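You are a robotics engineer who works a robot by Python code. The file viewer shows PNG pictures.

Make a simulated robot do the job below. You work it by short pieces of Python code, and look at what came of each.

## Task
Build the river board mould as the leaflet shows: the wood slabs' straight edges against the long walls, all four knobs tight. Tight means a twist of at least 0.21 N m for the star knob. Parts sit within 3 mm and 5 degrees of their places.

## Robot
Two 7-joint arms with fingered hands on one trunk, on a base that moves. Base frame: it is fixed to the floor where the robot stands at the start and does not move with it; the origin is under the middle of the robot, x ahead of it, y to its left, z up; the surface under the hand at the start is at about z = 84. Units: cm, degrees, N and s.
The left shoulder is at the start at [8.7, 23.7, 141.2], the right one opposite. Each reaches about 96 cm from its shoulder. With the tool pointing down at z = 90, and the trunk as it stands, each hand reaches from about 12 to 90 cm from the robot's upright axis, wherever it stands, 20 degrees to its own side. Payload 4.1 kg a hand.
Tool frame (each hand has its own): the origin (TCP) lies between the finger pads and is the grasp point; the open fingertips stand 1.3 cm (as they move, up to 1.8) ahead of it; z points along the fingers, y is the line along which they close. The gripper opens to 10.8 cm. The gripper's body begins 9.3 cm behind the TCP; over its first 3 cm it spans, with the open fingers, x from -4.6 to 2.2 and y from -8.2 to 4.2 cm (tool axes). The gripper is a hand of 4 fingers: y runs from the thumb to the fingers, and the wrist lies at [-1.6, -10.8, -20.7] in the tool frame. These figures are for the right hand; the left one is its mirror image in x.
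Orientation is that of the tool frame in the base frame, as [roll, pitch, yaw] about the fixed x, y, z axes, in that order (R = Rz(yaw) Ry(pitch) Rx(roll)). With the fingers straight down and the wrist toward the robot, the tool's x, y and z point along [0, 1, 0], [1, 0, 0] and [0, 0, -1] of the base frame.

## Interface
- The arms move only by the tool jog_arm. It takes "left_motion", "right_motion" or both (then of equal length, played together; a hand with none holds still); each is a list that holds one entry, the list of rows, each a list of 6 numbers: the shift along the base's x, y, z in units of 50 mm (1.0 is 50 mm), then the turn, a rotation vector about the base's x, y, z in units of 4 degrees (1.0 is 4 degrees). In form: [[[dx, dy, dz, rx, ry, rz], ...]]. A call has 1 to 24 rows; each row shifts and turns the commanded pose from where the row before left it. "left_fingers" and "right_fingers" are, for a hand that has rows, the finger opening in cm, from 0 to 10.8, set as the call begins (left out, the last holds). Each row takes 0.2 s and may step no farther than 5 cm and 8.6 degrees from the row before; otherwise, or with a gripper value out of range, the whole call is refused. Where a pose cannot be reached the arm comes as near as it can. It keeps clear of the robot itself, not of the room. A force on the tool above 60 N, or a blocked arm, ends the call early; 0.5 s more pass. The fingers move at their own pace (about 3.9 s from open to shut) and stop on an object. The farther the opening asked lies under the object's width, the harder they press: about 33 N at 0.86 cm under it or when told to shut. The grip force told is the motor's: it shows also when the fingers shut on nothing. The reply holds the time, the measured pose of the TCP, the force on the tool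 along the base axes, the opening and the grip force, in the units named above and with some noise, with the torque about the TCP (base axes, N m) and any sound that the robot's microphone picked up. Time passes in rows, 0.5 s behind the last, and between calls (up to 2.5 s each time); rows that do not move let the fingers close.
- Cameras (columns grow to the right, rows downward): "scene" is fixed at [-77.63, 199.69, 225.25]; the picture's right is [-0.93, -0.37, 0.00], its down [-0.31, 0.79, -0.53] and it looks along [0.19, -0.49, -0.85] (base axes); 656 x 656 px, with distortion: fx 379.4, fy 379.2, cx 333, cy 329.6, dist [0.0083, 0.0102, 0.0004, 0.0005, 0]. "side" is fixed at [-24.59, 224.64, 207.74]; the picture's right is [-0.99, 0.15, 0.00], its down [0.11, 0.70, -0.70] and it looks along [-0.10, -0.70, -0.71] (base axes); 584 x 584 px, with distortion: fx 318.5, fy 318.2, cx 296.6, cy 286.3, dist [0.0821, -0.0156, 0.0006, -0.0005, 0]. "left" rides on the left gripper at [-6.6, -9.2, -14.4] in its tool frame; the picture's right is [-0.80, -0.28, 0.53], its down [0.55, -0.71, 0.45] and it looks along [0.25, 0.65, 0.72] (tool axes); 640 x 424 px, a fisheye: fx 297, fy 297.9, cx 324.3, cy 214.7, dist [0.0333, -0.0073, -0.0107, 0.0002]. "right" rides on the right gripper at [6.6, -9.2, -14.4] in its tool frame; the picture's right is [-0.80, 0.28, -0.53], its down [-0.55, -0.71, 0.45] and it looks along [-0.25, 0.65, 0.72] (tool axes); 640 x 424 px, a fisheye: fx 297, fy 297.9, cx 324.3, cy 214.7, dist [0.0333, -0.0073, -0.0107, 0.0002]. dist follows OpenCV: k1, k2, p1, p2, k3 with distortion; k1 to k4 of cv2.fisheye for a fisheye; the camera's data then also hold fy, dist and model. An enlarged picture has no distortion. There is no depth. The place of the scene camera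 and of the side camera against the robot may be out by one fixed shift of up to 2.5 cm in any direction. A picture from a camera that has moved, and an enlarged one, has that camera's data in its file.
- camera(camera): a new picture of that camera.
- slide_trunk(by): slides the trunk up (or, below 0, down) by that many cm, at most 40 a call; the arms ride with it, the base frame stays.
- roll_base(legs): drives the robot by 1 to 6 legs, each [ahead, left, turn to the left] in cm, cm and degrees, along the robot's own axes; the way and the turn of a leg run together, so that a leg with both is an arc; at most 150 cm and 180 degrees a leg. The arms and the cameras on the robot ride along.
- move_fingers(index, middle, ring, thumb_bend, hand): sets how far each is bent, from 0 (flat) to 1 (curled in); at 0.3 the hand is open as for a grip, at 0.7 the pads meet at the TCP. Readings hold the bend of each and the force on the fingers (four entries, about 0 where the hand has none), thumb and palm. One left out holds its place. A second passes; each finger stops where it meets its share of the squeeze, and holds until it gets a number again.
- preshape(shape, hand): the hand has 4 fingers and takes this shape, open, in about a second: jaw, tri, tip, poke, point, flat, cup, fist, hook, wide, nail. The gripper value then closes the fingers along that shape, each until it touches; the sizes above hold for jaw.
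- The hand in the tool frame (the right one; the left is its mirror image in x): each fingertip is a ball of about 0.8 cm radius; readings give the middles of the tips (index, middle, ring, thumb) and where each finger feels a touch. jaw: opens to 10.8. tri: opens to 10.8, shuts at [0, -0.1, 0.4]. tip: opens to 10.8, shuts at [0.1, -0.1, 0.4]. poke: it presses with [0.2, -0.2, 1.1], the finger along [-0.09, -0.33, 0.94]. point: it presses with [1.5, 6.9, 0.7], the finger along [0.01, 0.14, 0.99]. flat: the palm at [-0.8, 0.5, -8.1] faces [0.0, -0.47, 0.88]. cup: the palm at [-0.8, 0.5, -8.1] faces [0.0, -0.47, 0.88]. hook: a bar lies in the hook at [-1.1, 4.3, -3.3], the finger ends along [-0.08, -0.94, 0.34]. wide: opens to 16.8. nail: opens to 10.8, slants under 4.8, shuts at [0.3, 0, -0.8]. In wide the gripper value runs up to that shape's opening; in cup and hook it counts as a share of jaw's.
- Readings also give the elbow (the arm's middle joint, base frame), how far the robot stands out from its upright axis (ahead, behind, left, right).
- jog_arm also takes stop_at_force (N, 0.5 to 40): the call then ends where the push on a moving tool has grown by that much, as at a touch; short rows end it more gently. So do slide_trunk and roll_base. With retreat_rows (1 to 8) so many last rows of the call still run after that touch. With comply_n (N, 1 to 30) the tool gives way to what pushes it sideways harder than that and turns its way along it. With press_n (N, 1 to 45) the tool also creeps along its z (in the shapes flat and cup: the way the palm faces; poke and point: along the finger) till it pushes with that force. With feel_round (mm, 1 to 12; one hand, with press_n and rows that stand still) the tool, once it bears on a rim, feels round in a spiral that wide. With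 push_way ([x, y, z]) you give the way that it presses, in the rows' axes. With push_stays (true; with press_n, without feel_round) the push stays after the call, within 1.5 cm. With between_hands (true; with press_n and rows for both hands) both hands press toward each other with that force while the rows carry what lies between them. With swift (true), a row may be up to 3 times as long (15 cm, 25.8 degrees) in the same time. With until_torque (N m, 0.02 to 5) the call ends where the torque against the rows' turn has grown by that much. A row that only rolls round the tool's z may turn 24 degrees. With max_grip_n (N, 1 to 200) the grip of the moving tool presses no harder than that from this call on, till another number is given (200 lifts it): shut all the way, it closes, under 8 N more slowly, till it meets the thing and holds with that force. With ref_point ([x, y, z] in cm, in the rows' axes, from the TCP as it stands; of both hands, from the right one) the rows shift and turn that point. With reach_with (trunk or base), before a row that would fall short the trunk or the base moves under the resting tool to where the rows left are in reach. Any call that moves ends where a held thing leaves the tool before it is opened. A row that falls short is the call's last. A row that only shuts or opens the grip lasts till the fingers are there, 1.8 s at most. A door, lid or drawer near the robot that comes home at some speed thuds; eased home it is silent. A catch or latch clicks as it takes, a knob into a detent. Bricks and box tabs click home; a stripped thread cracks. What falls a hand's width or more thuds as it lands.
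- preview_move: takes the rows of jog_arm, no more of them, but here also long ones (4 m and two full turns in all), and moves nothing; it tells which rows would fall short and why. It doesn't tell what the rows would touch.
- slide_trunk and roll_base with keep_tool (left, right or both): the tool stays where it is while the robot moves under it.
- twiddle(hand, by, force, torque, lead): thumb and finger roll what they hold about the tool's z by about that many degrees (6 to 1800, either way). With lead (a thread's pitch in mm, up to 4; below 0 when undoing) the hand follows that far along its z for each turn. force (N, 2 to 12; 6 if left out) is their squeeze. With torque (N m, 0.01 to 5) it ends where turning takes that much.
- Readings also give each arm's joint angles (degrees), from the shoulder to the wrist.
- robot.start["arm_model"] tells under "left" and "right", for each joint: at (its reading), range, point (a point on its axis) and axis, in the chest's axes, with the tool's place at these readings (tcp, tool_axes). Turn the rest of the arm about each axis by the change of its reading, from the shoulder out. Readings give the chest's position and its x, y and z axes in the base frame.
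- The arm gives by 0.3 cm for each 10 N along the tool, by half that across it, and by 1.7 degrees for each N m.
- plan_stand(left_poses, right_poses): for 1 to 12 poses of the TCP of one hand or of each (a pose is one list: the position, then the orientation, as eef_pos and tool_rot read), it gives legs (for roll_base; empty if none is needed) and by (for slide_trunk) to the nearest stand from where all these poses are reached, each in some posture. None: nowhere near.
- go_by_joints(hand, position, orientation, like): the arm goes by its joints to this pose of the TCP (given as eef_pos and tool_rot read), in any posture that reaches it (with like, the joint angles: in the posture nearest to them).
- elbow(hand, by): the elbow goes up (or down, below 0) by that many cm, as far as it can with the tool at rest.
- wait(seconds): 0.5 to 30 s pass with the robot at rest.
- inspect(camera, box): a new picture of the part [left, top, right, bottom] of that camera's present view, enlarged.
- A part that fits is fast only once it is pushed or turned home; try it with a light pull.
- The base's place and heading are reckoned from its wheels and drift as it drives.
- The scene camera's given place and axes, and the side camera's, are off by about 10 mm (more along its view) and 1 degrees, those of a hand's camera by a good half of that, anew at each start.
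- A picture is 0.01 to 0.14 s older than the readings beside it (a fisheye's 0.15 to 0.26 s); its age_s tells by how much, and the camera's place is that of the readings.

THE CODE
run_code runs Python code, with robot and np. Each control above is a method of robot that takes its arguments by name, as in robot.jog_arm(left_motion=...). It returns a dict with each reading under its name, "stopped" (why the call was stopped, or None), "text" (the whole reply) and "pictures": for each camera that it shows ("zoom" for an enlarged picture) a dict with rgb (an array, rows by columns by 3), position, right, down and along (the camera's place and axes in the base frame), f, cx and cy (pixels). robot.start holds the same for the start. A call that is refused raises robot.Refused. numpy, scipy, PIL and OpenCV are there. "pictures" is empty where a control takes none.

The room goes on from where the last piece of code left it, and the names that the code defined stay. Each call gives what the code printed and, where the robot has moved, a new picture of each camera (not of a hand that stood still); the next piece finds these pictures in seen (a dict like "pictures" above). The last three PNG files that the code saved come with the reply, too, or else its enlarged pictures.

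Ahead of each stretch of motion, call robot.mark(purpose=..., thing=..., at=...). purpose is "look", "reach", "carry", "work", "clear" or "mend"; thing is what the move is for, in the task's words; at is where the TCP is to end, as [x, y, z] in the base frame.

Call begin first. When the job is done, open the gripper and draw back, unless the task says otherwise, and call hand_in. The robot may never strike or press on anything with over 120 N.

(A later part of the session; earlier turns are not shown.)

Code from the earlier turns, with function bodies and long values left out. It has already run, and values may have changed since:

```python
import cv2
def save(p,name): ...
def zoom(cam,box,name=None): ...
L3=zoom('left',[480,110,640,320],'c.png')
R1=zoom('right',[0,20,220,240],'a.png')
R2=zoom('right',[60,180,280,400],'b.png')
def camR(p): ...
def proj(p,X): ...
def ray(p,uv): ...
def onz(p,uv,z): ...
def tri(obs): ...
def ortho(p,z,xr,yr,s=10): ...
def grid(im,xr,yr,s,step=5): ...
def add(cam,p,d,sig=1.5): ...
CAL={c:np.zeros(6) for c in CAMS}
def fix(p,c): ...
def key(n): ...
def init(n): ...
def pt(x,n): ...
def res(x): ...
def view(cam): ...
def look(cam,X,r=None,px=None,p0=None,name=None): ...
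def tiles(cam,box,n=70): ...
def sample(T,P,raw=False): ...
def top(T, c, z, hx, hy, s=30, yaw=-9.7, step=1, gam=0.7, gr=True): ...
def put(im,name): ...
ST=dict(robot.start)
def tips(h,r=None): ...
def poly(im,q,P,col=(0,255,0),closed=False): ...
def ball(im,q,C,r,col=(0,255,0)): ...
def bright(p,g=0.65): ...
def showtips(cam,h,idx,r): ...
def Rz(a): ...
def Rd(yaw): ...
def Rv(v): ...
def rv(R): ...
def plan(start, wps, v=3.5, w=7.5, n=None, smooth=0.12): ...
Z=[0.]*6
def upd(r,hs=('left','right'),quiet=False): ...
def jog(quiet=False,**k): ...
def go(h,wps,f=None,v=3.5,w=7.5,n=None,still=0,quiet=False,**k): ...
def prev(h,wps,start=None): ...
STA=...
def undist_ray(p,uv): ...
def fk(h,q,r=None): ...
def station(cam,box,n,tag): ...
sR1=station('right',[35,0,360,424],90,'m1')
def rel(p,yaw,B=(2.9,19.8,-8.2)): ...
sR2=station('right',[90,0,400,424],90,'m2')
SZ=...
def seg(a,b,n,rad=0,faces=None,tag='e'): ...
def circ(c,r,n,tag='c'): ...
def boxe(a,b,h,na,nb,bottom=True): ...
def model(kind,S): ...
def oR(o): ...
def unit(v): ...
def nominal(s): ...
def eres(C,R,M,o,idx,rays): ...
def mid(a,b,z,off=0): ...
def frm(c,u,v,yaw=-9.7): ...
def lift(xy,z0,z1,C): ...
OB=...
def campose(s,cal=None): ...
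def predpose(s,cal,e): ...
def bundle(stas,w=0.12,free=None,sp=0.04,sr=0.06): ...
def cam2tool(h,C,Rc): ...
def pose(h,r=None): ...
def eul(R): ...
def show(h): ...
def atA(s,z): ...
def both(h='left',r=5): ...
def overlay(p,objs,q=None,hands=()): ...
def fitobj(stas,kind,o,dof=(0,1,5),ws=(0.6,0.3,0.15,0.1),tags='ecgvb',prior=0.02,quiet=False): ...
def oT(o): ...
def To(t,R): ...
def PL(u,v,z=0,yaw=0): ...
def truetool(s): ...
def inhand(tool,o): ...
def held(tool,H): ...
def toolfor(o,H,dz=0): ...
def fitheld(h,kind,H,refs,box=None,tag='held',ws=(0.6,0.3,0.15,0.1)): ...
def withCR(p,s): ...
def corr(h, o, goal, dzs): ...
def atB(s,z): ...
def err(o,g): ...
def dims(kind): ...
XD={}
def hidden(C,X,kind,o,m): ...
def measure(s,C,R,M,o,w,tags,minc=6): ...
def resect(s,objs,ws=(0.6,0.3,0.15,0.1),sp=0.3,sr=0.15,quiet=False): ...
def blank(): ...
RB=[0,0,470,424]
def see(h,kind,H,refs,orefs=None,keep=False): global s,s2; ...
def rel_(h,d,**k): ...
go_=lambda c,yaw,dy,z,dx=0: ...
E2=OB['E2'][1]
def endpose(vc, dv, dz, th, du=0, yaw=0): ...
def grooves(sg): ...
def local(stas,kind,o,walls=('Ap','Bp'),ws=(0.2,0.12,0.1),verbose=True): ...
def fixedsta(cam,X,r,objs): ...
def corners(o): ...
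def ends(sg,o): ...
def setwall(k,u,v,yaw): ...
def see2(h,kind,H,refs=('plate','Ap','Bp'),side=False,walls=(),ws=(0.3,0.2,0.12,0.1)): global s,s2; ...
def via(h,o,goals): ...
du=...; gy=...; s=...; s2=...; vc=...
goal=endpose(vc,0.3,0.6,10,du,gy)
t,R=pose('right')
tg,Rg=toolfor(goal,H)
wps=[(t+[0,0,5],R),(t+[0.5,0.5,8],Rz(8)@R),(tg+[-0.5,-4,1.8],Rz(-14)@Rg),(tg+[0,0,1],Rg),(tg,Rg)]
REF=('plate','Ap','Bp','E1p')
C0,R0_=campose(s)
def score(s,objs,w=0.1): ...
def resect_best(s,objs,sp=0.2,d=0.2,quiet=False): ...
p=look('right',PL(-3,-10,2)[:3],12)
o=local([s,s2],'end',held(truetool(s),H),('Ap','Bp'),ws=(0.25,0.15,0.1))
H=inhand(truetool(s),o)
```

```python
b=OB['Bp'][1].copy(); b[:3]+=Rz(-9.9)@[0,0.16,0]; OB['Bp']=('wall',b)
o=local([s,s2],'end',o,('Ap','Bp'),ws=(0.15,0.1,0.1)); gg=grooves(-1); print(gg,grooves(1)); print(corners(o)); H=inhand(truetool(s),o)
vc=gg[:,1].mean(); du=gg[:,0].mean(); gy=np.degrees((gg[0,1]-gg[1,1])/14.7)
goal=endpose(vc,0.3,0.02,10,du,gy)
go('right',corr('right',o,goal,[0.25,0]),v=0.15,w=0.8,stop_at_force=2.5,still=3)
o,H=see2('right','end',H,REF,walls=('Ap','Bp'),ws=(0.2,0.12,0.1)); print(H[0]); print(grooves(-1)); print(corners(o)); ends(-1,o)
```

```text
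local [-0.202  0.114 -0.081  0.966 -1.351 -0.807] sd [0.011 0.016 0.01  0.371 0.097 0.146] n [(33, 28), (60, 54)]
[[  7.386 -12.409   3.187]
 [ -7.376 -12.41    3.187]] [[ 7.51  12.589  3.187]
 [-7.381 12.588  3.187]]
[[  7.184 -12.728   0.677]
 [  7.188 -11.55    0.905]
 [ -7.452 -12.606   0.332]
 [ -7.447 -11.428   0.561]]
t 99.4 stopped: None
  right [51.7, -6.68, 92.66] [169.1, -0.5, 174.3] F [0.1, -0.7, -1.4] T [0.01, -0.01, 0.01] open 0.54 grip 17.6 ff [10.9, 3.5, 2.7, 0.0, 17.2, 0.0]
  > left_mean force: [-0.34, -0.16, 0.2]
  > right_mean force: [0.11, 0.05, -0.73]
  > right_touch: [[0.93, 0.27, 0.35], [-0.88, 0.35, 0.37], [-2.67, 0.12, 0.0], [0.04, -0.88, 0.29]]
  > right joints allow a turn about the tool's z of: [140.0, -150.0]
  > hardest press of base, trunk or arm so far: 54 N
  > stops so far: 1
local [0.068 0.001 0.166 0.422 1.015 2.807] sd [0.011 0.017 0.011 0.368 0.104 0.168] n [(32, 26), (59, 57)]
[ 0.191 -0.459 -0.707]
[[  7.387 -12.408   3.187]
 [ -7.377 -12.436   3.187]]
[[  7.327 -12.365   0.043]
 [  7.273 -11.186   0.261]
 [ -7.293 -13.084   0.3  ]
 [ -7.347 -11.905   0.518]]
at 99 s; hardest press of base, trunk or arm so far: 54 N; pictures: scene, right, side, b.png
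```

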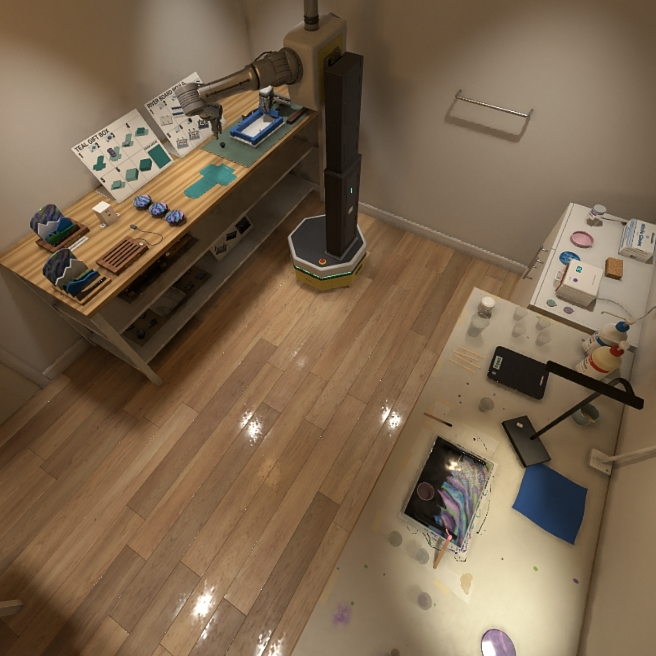

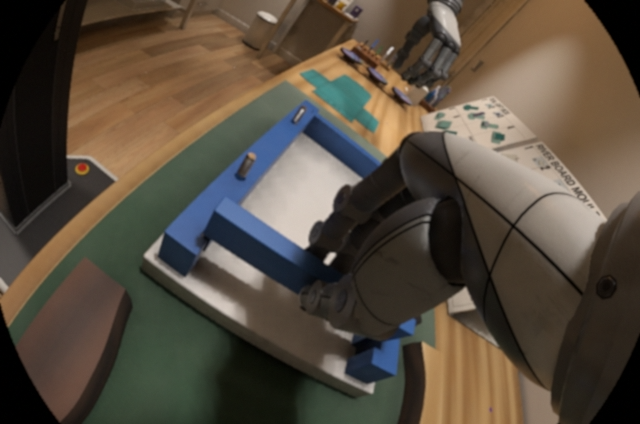

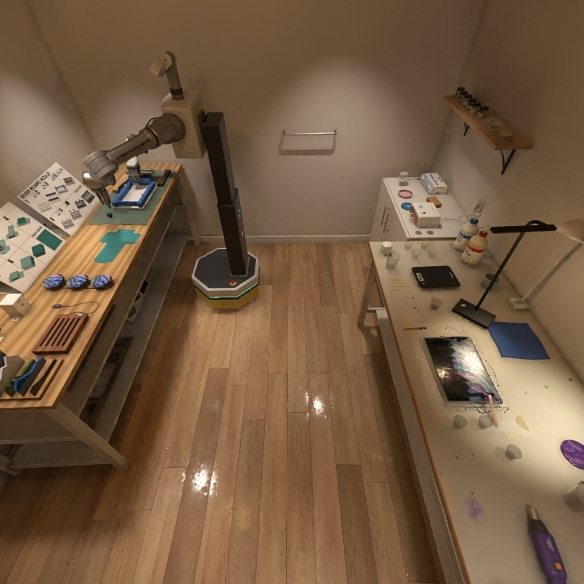

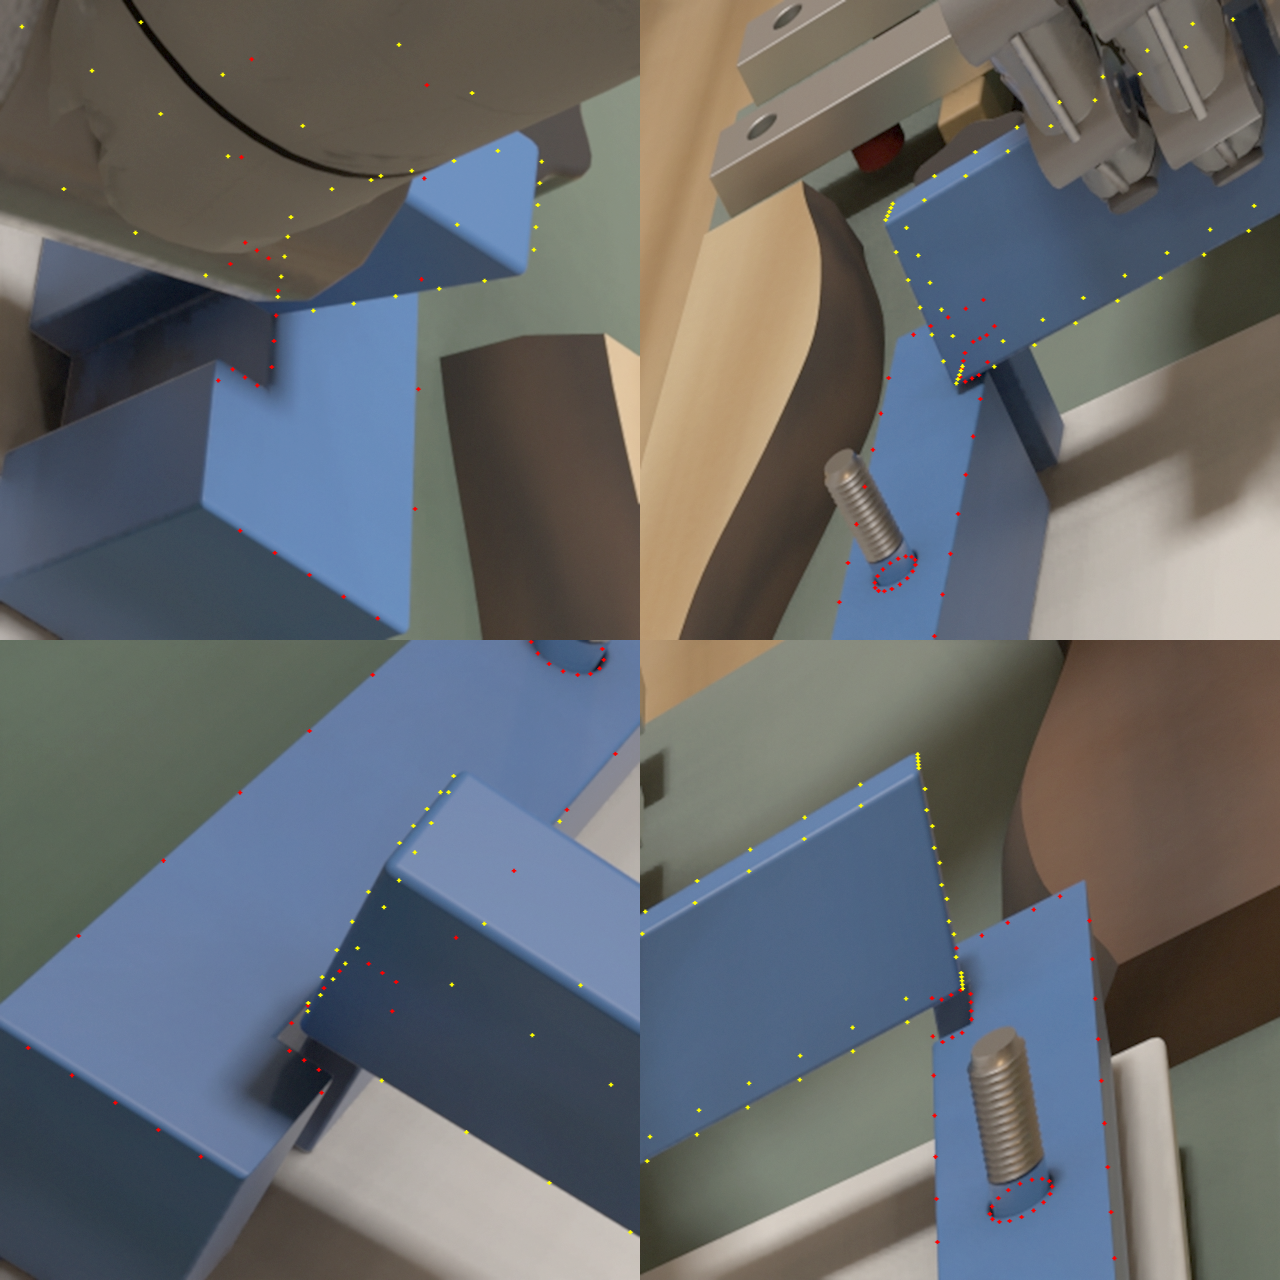

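```python
def relyaw(H): return eul(Rd(180)@H[1])
print(relyaw(H),ST['right_fingertips'],ST['right_bend'])
for i in range(2):
    upd(robot.wait(seconds=0.5),['right'],quiet=True)
    o,H=see2('right','end',H,REF,ws=(0.35,0.2,0.12,0.1)); print(H[0],relyaw(H),ST['right_fingertips'],ST['right_finger forces'],ST['right_opening'])
ends(-1,o)
```

```text
[-0.27   0.14  -1.509] [[0.99, 0.79, 0.4], [-0.9, 0.92, 0.41], [-2.77, 0.8, 0.05], [-0.01, -1.37, 0.37]] [0.7, 0.7, 0.7, 0.66]
local [ 0.07  -0.022  0.174  0.71   0.85   2.865] sd [0.01  0.017 0.01  0.372 0.105 0.169] n [(33, 26), (59, 55)]
[ 0.19  -0.474 -0.717] [ 0.023 -0.015 -1.418] [[0.99, 0.79, 0.4], [-1.01, 0.94, 0.28], [-2.77, 0.8, 0.05], [-0.01, -1.37, 0.37]] [11.5, 3.5, 2.9, 0.0, 17.7, 0.0] 0.59
local [ 0.074 -0.02   0.179  0.576  0.802  2.813] sd [0.01  0.017 0.011 0.373 0.104 0.171] n [(32, 26), (59, 55)]
[ 0.19  -0.471 -0.718] [-0.111 -0.073 -1.464] [[0.99, 0.79, 0.4], [-1.01, 0.94, 0.28], [-2.77, 0.8, 0.05], [0.06, -1.49, 0.28]] [10.9, 3.0, 2.6, 0.0, 16.9, 0.1] 0.57
at 100 s; hardest press of base, trunk or arm so far: 54 N; pictures: scene, side, b.png
```

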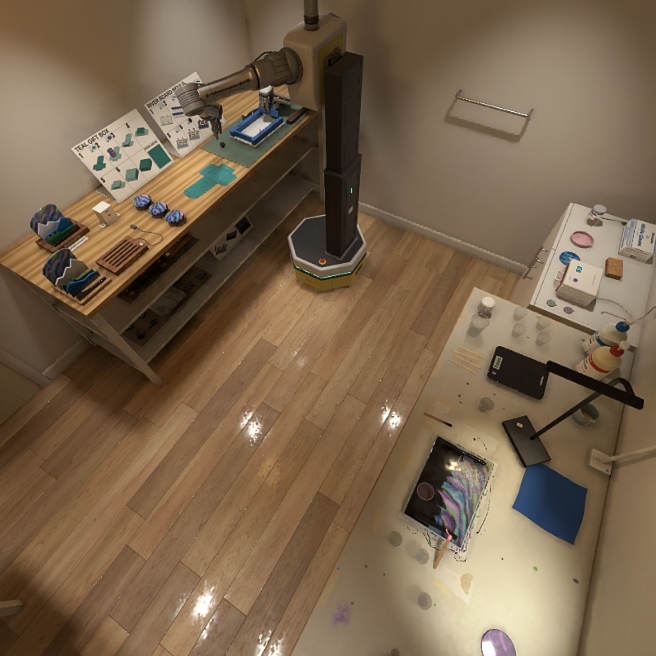

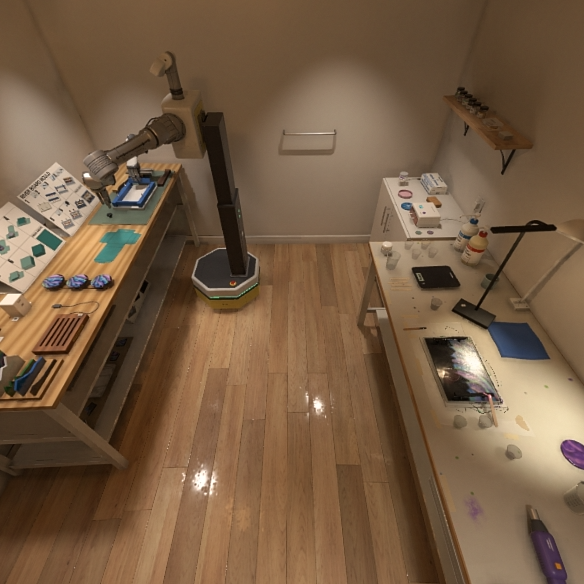

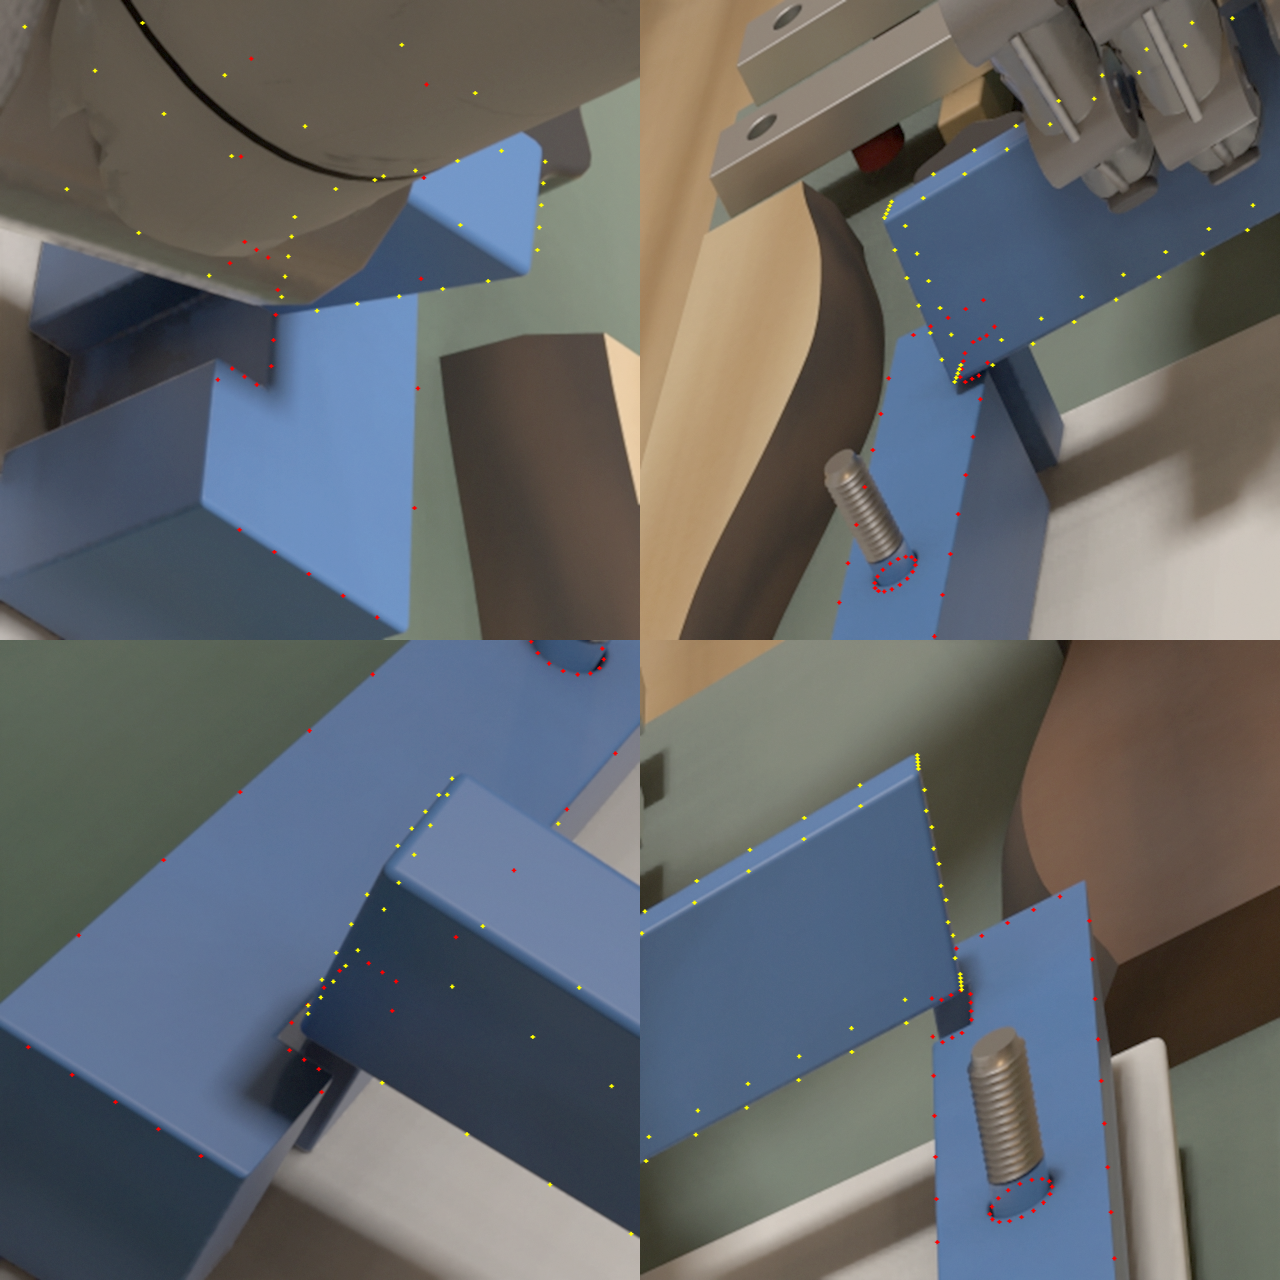

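```python
gg=grooves(-1); vc=gg[:,1].mean(); du=gg[:,0].mean(); gy=np.degrees((gg[0,1]-gg[1,1])/14.7)
goal=endpose(vc,0.3,0.03,10.5,du,gy)
go('right',corr('right',o,goal,[0.0]),v=0.1,w=0.7,stop_at_force=2.5,still=3)
o,H=see2('right','end',H,REF,ws=(0.35,0.2,0.12,0.1)); c=corners(o); print(c,relyaw(H))
if (c[[0,2],1]>vc-0.64+0.08).all() and (c[[0,2],1]<vc).all() and abs(c[0,2]-c[2,2])<0.2:
    gs=[endpose(vc,0.2,-0.07,10.5,du,gy),endpose(vc,0.02,-0.17,10,du,gy),endpose(vc,0.05,-0.35,9,du,gy),endpose(vc,0.07,-0.65,5.5,du,gy)]
    go('right',via('right',o,gs),v=0.1,w=0.9,stop_at_force=4,still=3)
    goal=gs[-1]; o,H=see2('right','end',H,REF); print(corners(o),relyaw(H))
ends(-1,o)
```

```text
t 102.8 stopped: None
  right [51.48, -6.69, 92.49] [169.1, 0.2, 171.9] F [-0.3, 0.2, 0.0] T [0.02, 0.01, -0.01] open 0.58 grip 17.7 ff [11.8, 3.2, 2.0, 0.0, 17.3, 0.1]
  > left_mean force: [0.21, -0.24, 0.01]
  > right_mean force: [-0.06, 0.2, -0.87]
  > right_touch: [[0.81, 0.44, 0.53], [-0.95, 0.31, 0.32], [-2.73, 0.23, -0.02], [-0.01, -0.93, 0.25]]
  > right joints allow a turn about the tool's z of: [130.0, -220.0]
  > hardest press of base, trunk or arm so far: 54 N
  > stops so far: 1
local [ 0.01   0.022 -0.071  0.15  -0.296 -1.288] sd [0.01  0.017 0.011 0.382 0.101 0.167] n [(33, 24), (58, 52)]
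[[  7.35  -12.881  -0.018]
 [  7.373 -11.702   0.204]
 [ -7.286 -12.579  -0.093]
 [ -7.263 -11.4     0.129]] [-0.081 -0.598 -2.9  ]
t 106.0 stopped: None
  right [51.5, -6.71, 91.87] [174.1, 0.0, 173.2] F [-1.1, -0.1, -0.9] T [0.01, 0.03, 0.06] open 0.57 grip 17.9 ff [9.9, 3.4, 1.6, 0.0, 15.5, 0.0]
  > left_mean force: [0.33, -0.22, 0.07]
  > right_mean force: [-0.88, 0.16, -0.64]
  > right_touch: [[0.7, 0.36, 0.43], [-0.9, 0.36, 0.24], [-2.57, 0.24, 0.06], [-0.05, -0.82, 0.26]]
  > right joints allow a turn about the tool's z of: [130.0, -210.0]
  > hardest press of base, trunk or arm so far: 54 N
  > stops so far: 1
local [ 0.078  0.067 -0.003 -1.474 -0.032 -0.38 ] sd [0.011 0.015 0.011 0.367 0.097 0.139] n [(33, 27), (57, 53)]
[[  7.402 -13.042  -0.655]
 [  7.408 -11.845  -0.571]
 [ -7.237 -12.973  -0.664]
 [ -7.232 -11.776  -0.58 ]] [-1.586 -0.5   -3.438]
at 106 s; hardest press of base, trunk or arm so far: 54 N; pictures: scene, right, side, b.png
```

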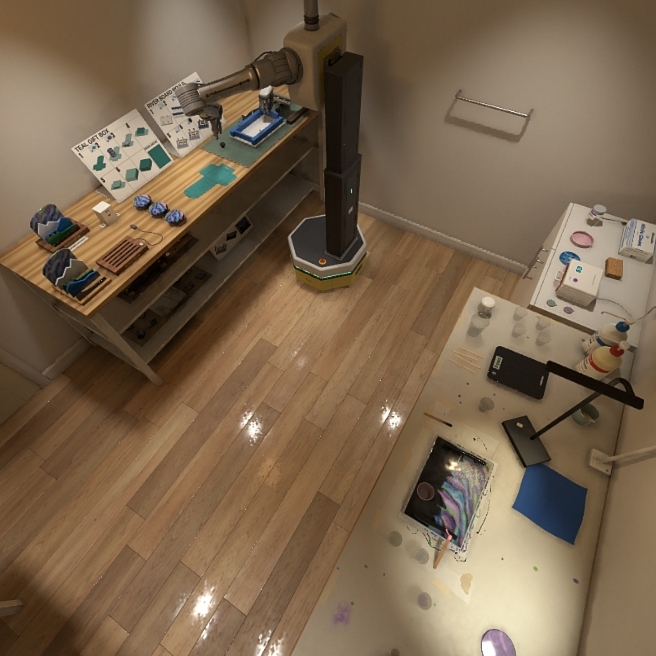

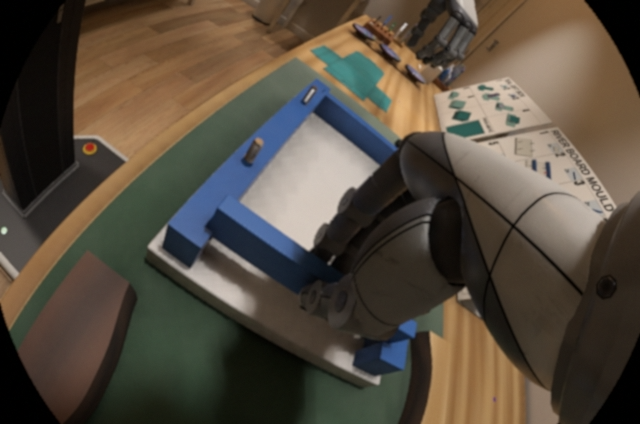

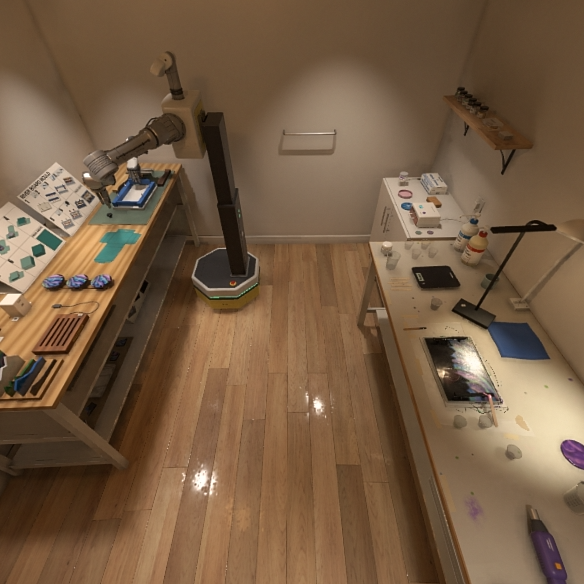

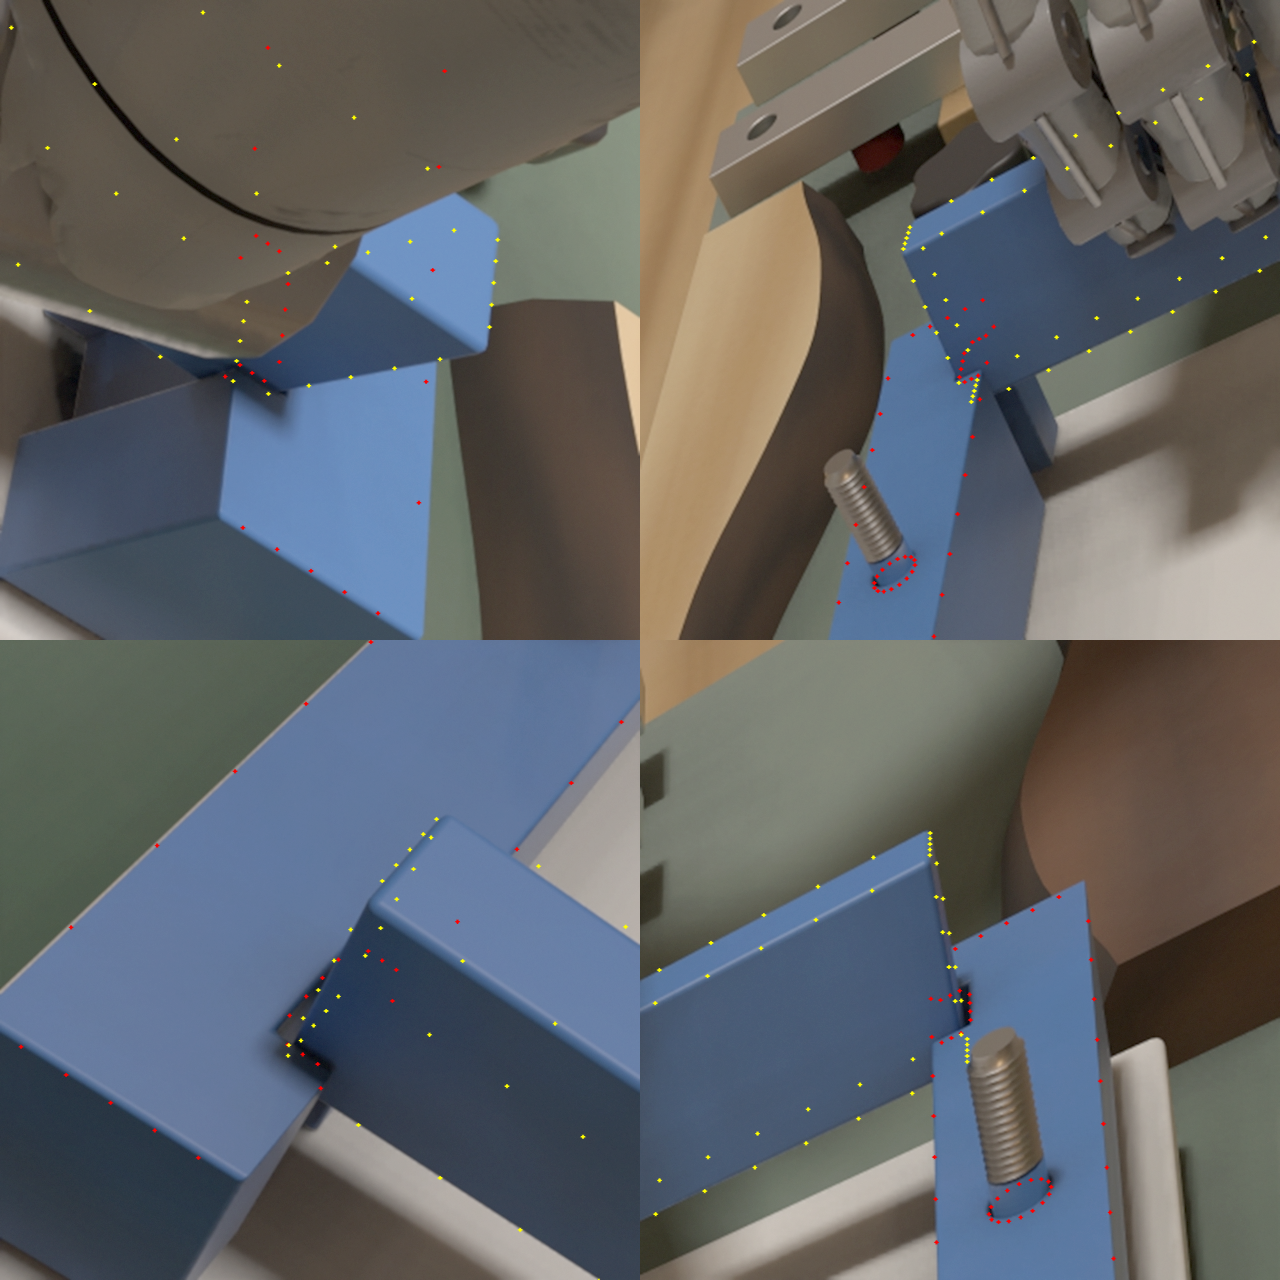

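```python
gs=[endpose(vc,0.07,-1.0,2.0,du+0.03,gy),endpose(vc,0.06,-1.5,0,du+0.03,gy),endpose(vc,0.06,-3.3,0,du+0.03,gy)]
go('right',via('right',o,gs),v=0.3,w=1.2,stop_at_force=6,comply_n=3,still=2)
goal=endpose(vc,0.04,-3.19,0,du,gy); o,H=see2('right','end',H,REF); print(corners(o))
def topS(s,c,z,hx,hy,sc=30,**k):
    T=[dict(withCR(p,s),cam='raw') for p in s['T']]; CAL['raw']=np.zeros(6)
    return top(T,c,z,hx,hy,sc,yaw=OB['plate'][1][5],**k)
# slab top height from shared corners
def q_(p,s): return withCR(p,s)
print(tri([(q_(L3,STA[0]),(414,126)),(q_(R2,STA[1]),(507,89))]),tri([(q_(L3,STA[0]),(459,151)),(q_(R2,STA[1]),(477,114))]),tri([(q_(L3,STA[0]),(54,275)),(q_(R1,STA[1]),(327,462))]))
print('knobs',tri([(q_(L3,STA[0]),(469,231)),(q_(R2,STA[1]),(374,123))]),tri([(q_(L3,STA[0]),(561,350)),(q_(R2,STA[1]),(209,184))]))
put(np.vstack([topS(q,[67,-16],86.8,5,14,40) for q in(STA[0],STA[1])]),'a.png')
put(np.vstack([topS(q,[38,-22],86.8,5,14,40) for q in(sR1,STA[1],STA[2])]),'b.png')
```

```text
t 109.2 stopped: None
  right [51.65, -6.62, 89.21] [178.5, -0.5, 173.2] F [0.0, 0.1, 2.5] T [-0.05, 0.0, 0.04] open 0.55 grip 18.4 ff [10.2, 5.0, 2.2, 0.0, 17.8, 0.0]
  > left_mean force: [0.36, -0.03, -0.38]
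  > right_mean force: [0.48, -0.9, 2.94]
  > right_touch: [[0.83, 0.31, 0.47], [-0.89, 0.39, 0.26], [-2.72, 0.19, 0.01], [0.06, -0.77, 0.27]]
  > right joints allow a turn about the tool's z of: [130.0, -210.0]
  > hardest press of base, trunk or arm so far: 54 N
  > stops so far: 1
local [ 0.035  0.114  0.063 -1.25  -0.313  0.43 ] sd [0.987 0.165 0.017 0.373 0.168 0.282] n [(20, 17), (39, 35)]
[[  7.382 -12.91   -3.089]
 [  7.37  -11.71   -3.115]
 [ -7.258 -13.048  -3.167]
 [ -7.269 -11.849  -3.194]]
(array([ 66.932, -28.002,  86.699]), array([0.031, 0.031])) (array([ 63.892, -27.474,  86.637]), array([0.071, 0.071])) (array([70.9  , -4.957, 86.899]), array([0.01, 0.01]))
knobs (array([ 59.347, -22.88 ,  86.909]), array([0.016, 0.016])) (array([ 52.07 , -19.17 ,  86.917]), array([0.008, 0.008]))
at 109 s; hardest press of base, trunk or arm so far: 54 N; pictures: scene, right, side, a.png, b.png
```

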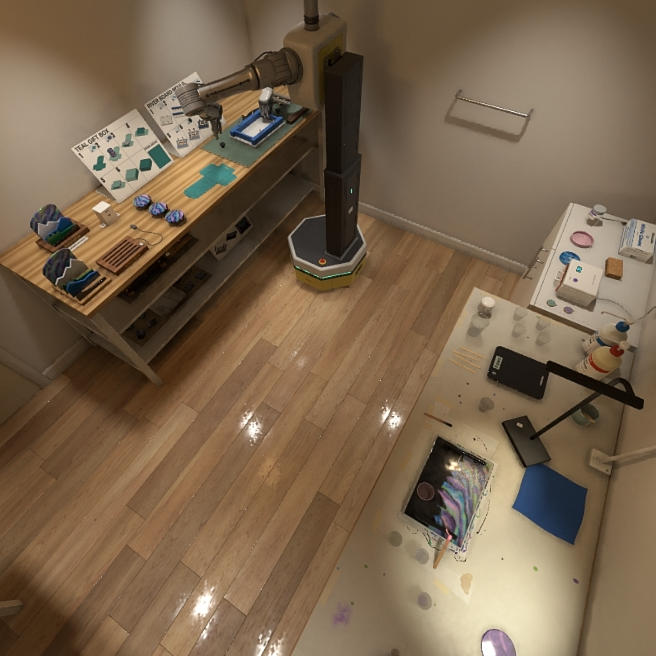

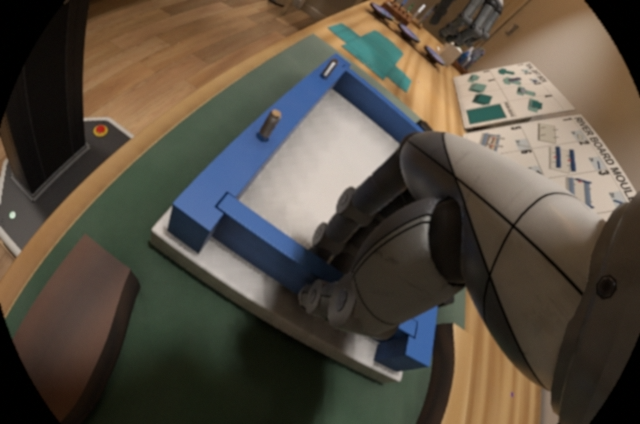

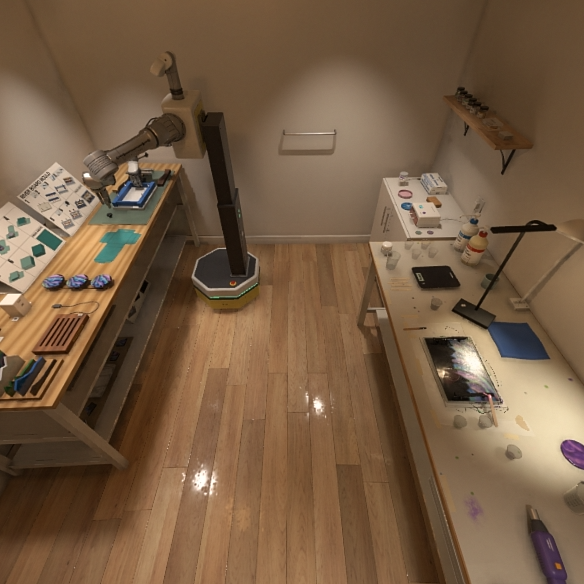

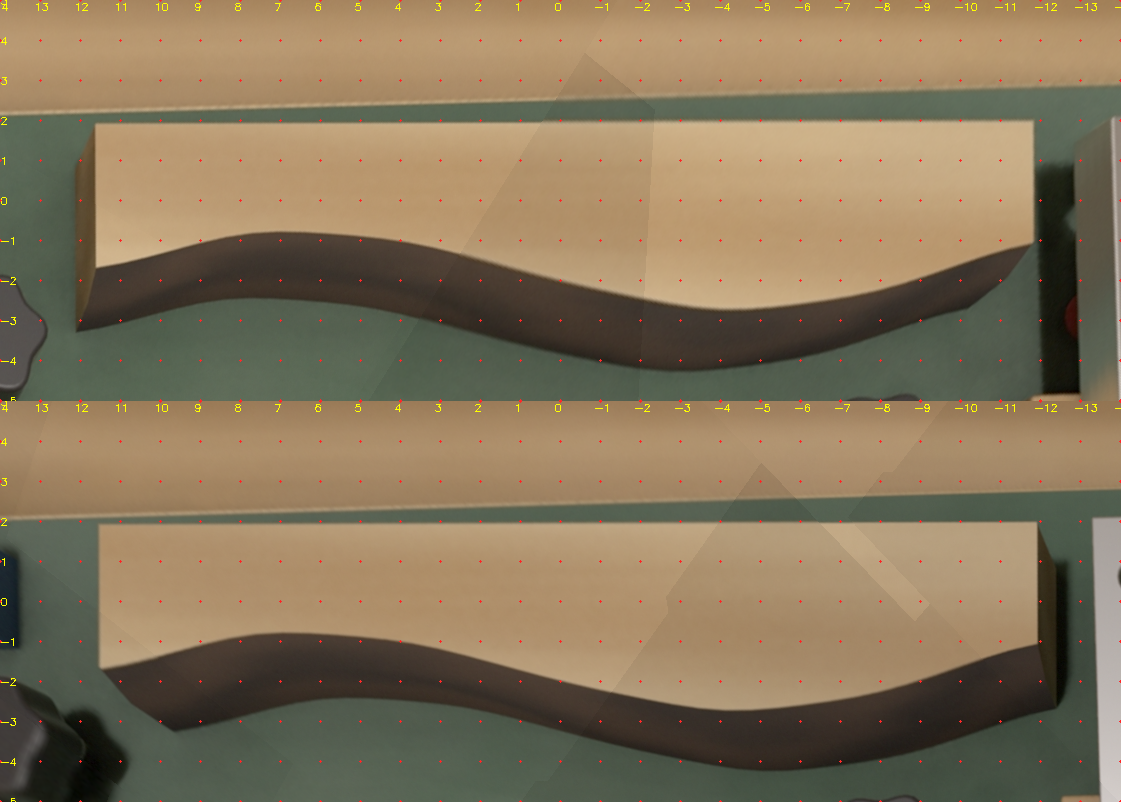

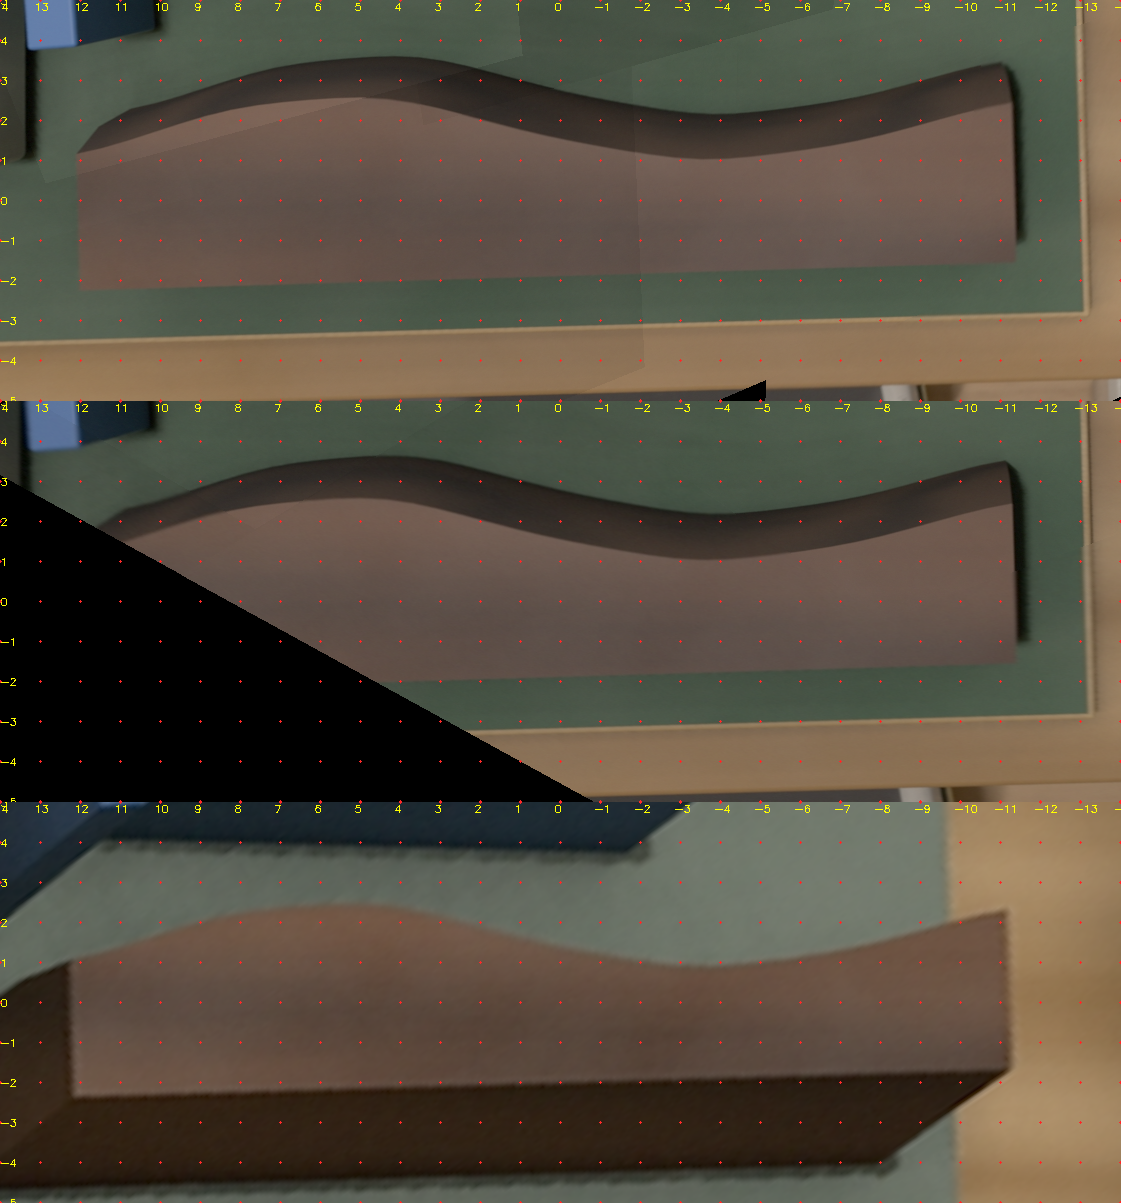

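```python
from scipy.interpolate import CubicSpline
OB['E2p']=('end',goal.copy())
PROF={'light':CubicSpline([-11.7,-10,-8,-6,-4.2,-2,0,1,3,5,7,8,10,11.7],[3.05,3.55,4.2,4.58,4.7,4.42,3.95,3.68,3.18,2.85,2.72,2.77,3.18,3.62]),
      'dark':CubicSpline([-11.7,-10,-8,-6,-4,-2,0,1,3,4.5,6,8,10,11.7],[4.0,3.7,3.25,2.92,2.8,3.0,3.5,3.78,4.37,4.6,4.62,4.4,3.9,3.42])}
model0=model
def model(kind,S):
    if kind not in PROF: return model0(kind,S)
    sg=-1 if kind=='light' else 1; f=PROF[kind]; v=np.linspace(-11.2,11.2,30); n=len(v)   # origin: middle of the straight top edge
    E=[seg([0,-11.7,0],[0,11.7,0],24),seg([0,-11.7,-2.2],[0,11.7,-2.2],24,faces=[-sg,0,0],tag='b'),(np.c_[sg*f(v),v,0*v],unit(np.c_[sg*f(v,1),1+0*v,0*v]),np.zeros(n),np.zeros((n,3)),['e']*n)]
    for b in(1,-1): E+=[seg([0,b*11.7,0],[sg*f(b*11.7),b*11.7,0],10),seg([0,b*11.7,-2.2],[sg*f(b*11.7),b*11.7,-2.2],8,faces=[0,b,0],tag='b'),seg([0,b*11.7,0],[0,b*11.7,-2.2],5,faces=[0,b,0],tag='v')]
    return [np.concatenate([e[i] for e in E]) for i in range(5)]
hidden0=hidden; XD['sl']=(2.5,11.7,2.2)
def hidden(C,X,kind,o,m):
    if kind in PROF: q=o.copy(); q[:3]+=oR(o)@[-2.5 if kind=='light' else 2.5,0,0]; return hidden0(C,X,'sl',q,m)
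    return hidden0(C,X,kind,o,m)
py=OB['plate'][1][5]
SL=fitobj([STA[0],STA[1]],'light',np.r_[frm([67,-16],1.96,-0.12,py),86.72,0,0,py+0.15],(0,1,2,5),ws=(0.3,0.15,0.1))
SD=fitobj([sR1,STA[1],sR2],'dark',np.r_[frm([38,-22],-1.88,0.35,py),86.72,0,0,py+1.65],(0,1,2,5),ws=(0.3,0.15,0.1))
gL=SL[:3]+oR(SL)@[-2.22,-0.3,0]; yL=90+SL[5]+1.5
t,R=pose('right'); wps=[(t+[0,0,4.5],R),(t+[2,-2,7],Rz(-12)@R),go_(gL-[1,-1,0],yL+8,0.2,94),go_(gL,yL,0.2,89.6)]
r=prev('right',wps)
if 'every row is in reach' in r['text']:
    robot.mark(purpose='clear',thing='second end wall',at=(t+[0,0,4.5]).tolist())
    jog(right=[Z],right_fingers=2.2,quiet=True)
    robot.mark(purpose='reach',thing='light wood slab',at=go_(gL,yL,0.2,86.2)[0].tolist())
    go('right',wps,f=6.0,v=2.6,still=3); print(ST['right_elbow'],ST['stands out'])
    s=station('right',RB,100,'hSL'); STA.pop(); s['objs']=['plate','Ap','E2p']; resect(s,s['objs'],(0.35,0.2,0.1)); fitobj([s],'light',SL)
    T=tips('right')[[0,1,3]].mean(0)
    put(np.hstack([overlay(look(c,T,r),[('light',SL)],hands=['right']) for c,r in(('right',11),('left',10),('side',14))]),'b.png')
```

```text
light [ 68.946 -16.443  86.734   0.      0.     -9.728] n 173 in 135 sd [0.006 0.005 0.009 0.027]
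dark [ 36.181 -21.399  86.826   0.      0.     -8.163] n 175 in 125 sd [0.005 0.005 0.015 0.029]
every row is in reach
right fingertips at the last pose, as now bent (base frame): [[68.0, -15.9, 89.0], [67.7, -17.6, 89.2], [67.4, -19.4, 89.5], [65.6, -16.3, 89.2]]
t 114.5 stopped: None
  right [66.71, -16.66, 89.65] [-179.7, 0.1, 82.0] F [0.2, -0.3, 0.1] T [-0.01, -0.01, -0.03] open 5.92 grip 0.1 ff [0.0, 0.0, 0.0, 0.0, 0.0, 0.0]
  > left_mean force: [-0.01, 0.26, -0.13]
  > right_mean force: [0.25, -0.18, -0.28]
  > right joints allow a turn about the tool's z of: [120.0, -100.0]
  > hardest press of base, trunk or arm so far: 54 N
  > stops so far: 1
[22.06, -17.33, 107.78] [76.6, 28.9, 64.2, 41.9]
right hSL n 108 in 75 dC [-0.05  -0.113  0.081] dR [-0.022 -0.011  0.   ]
light [ 68.917 -16.451  86.734   0.      0.     -9.705] n 59 in 46 sd [0.005 0.007 0.042]
at 115 s; hardest press of base, trunk or arm so far: 54 N; pictures: scene, right, side, b.png
```

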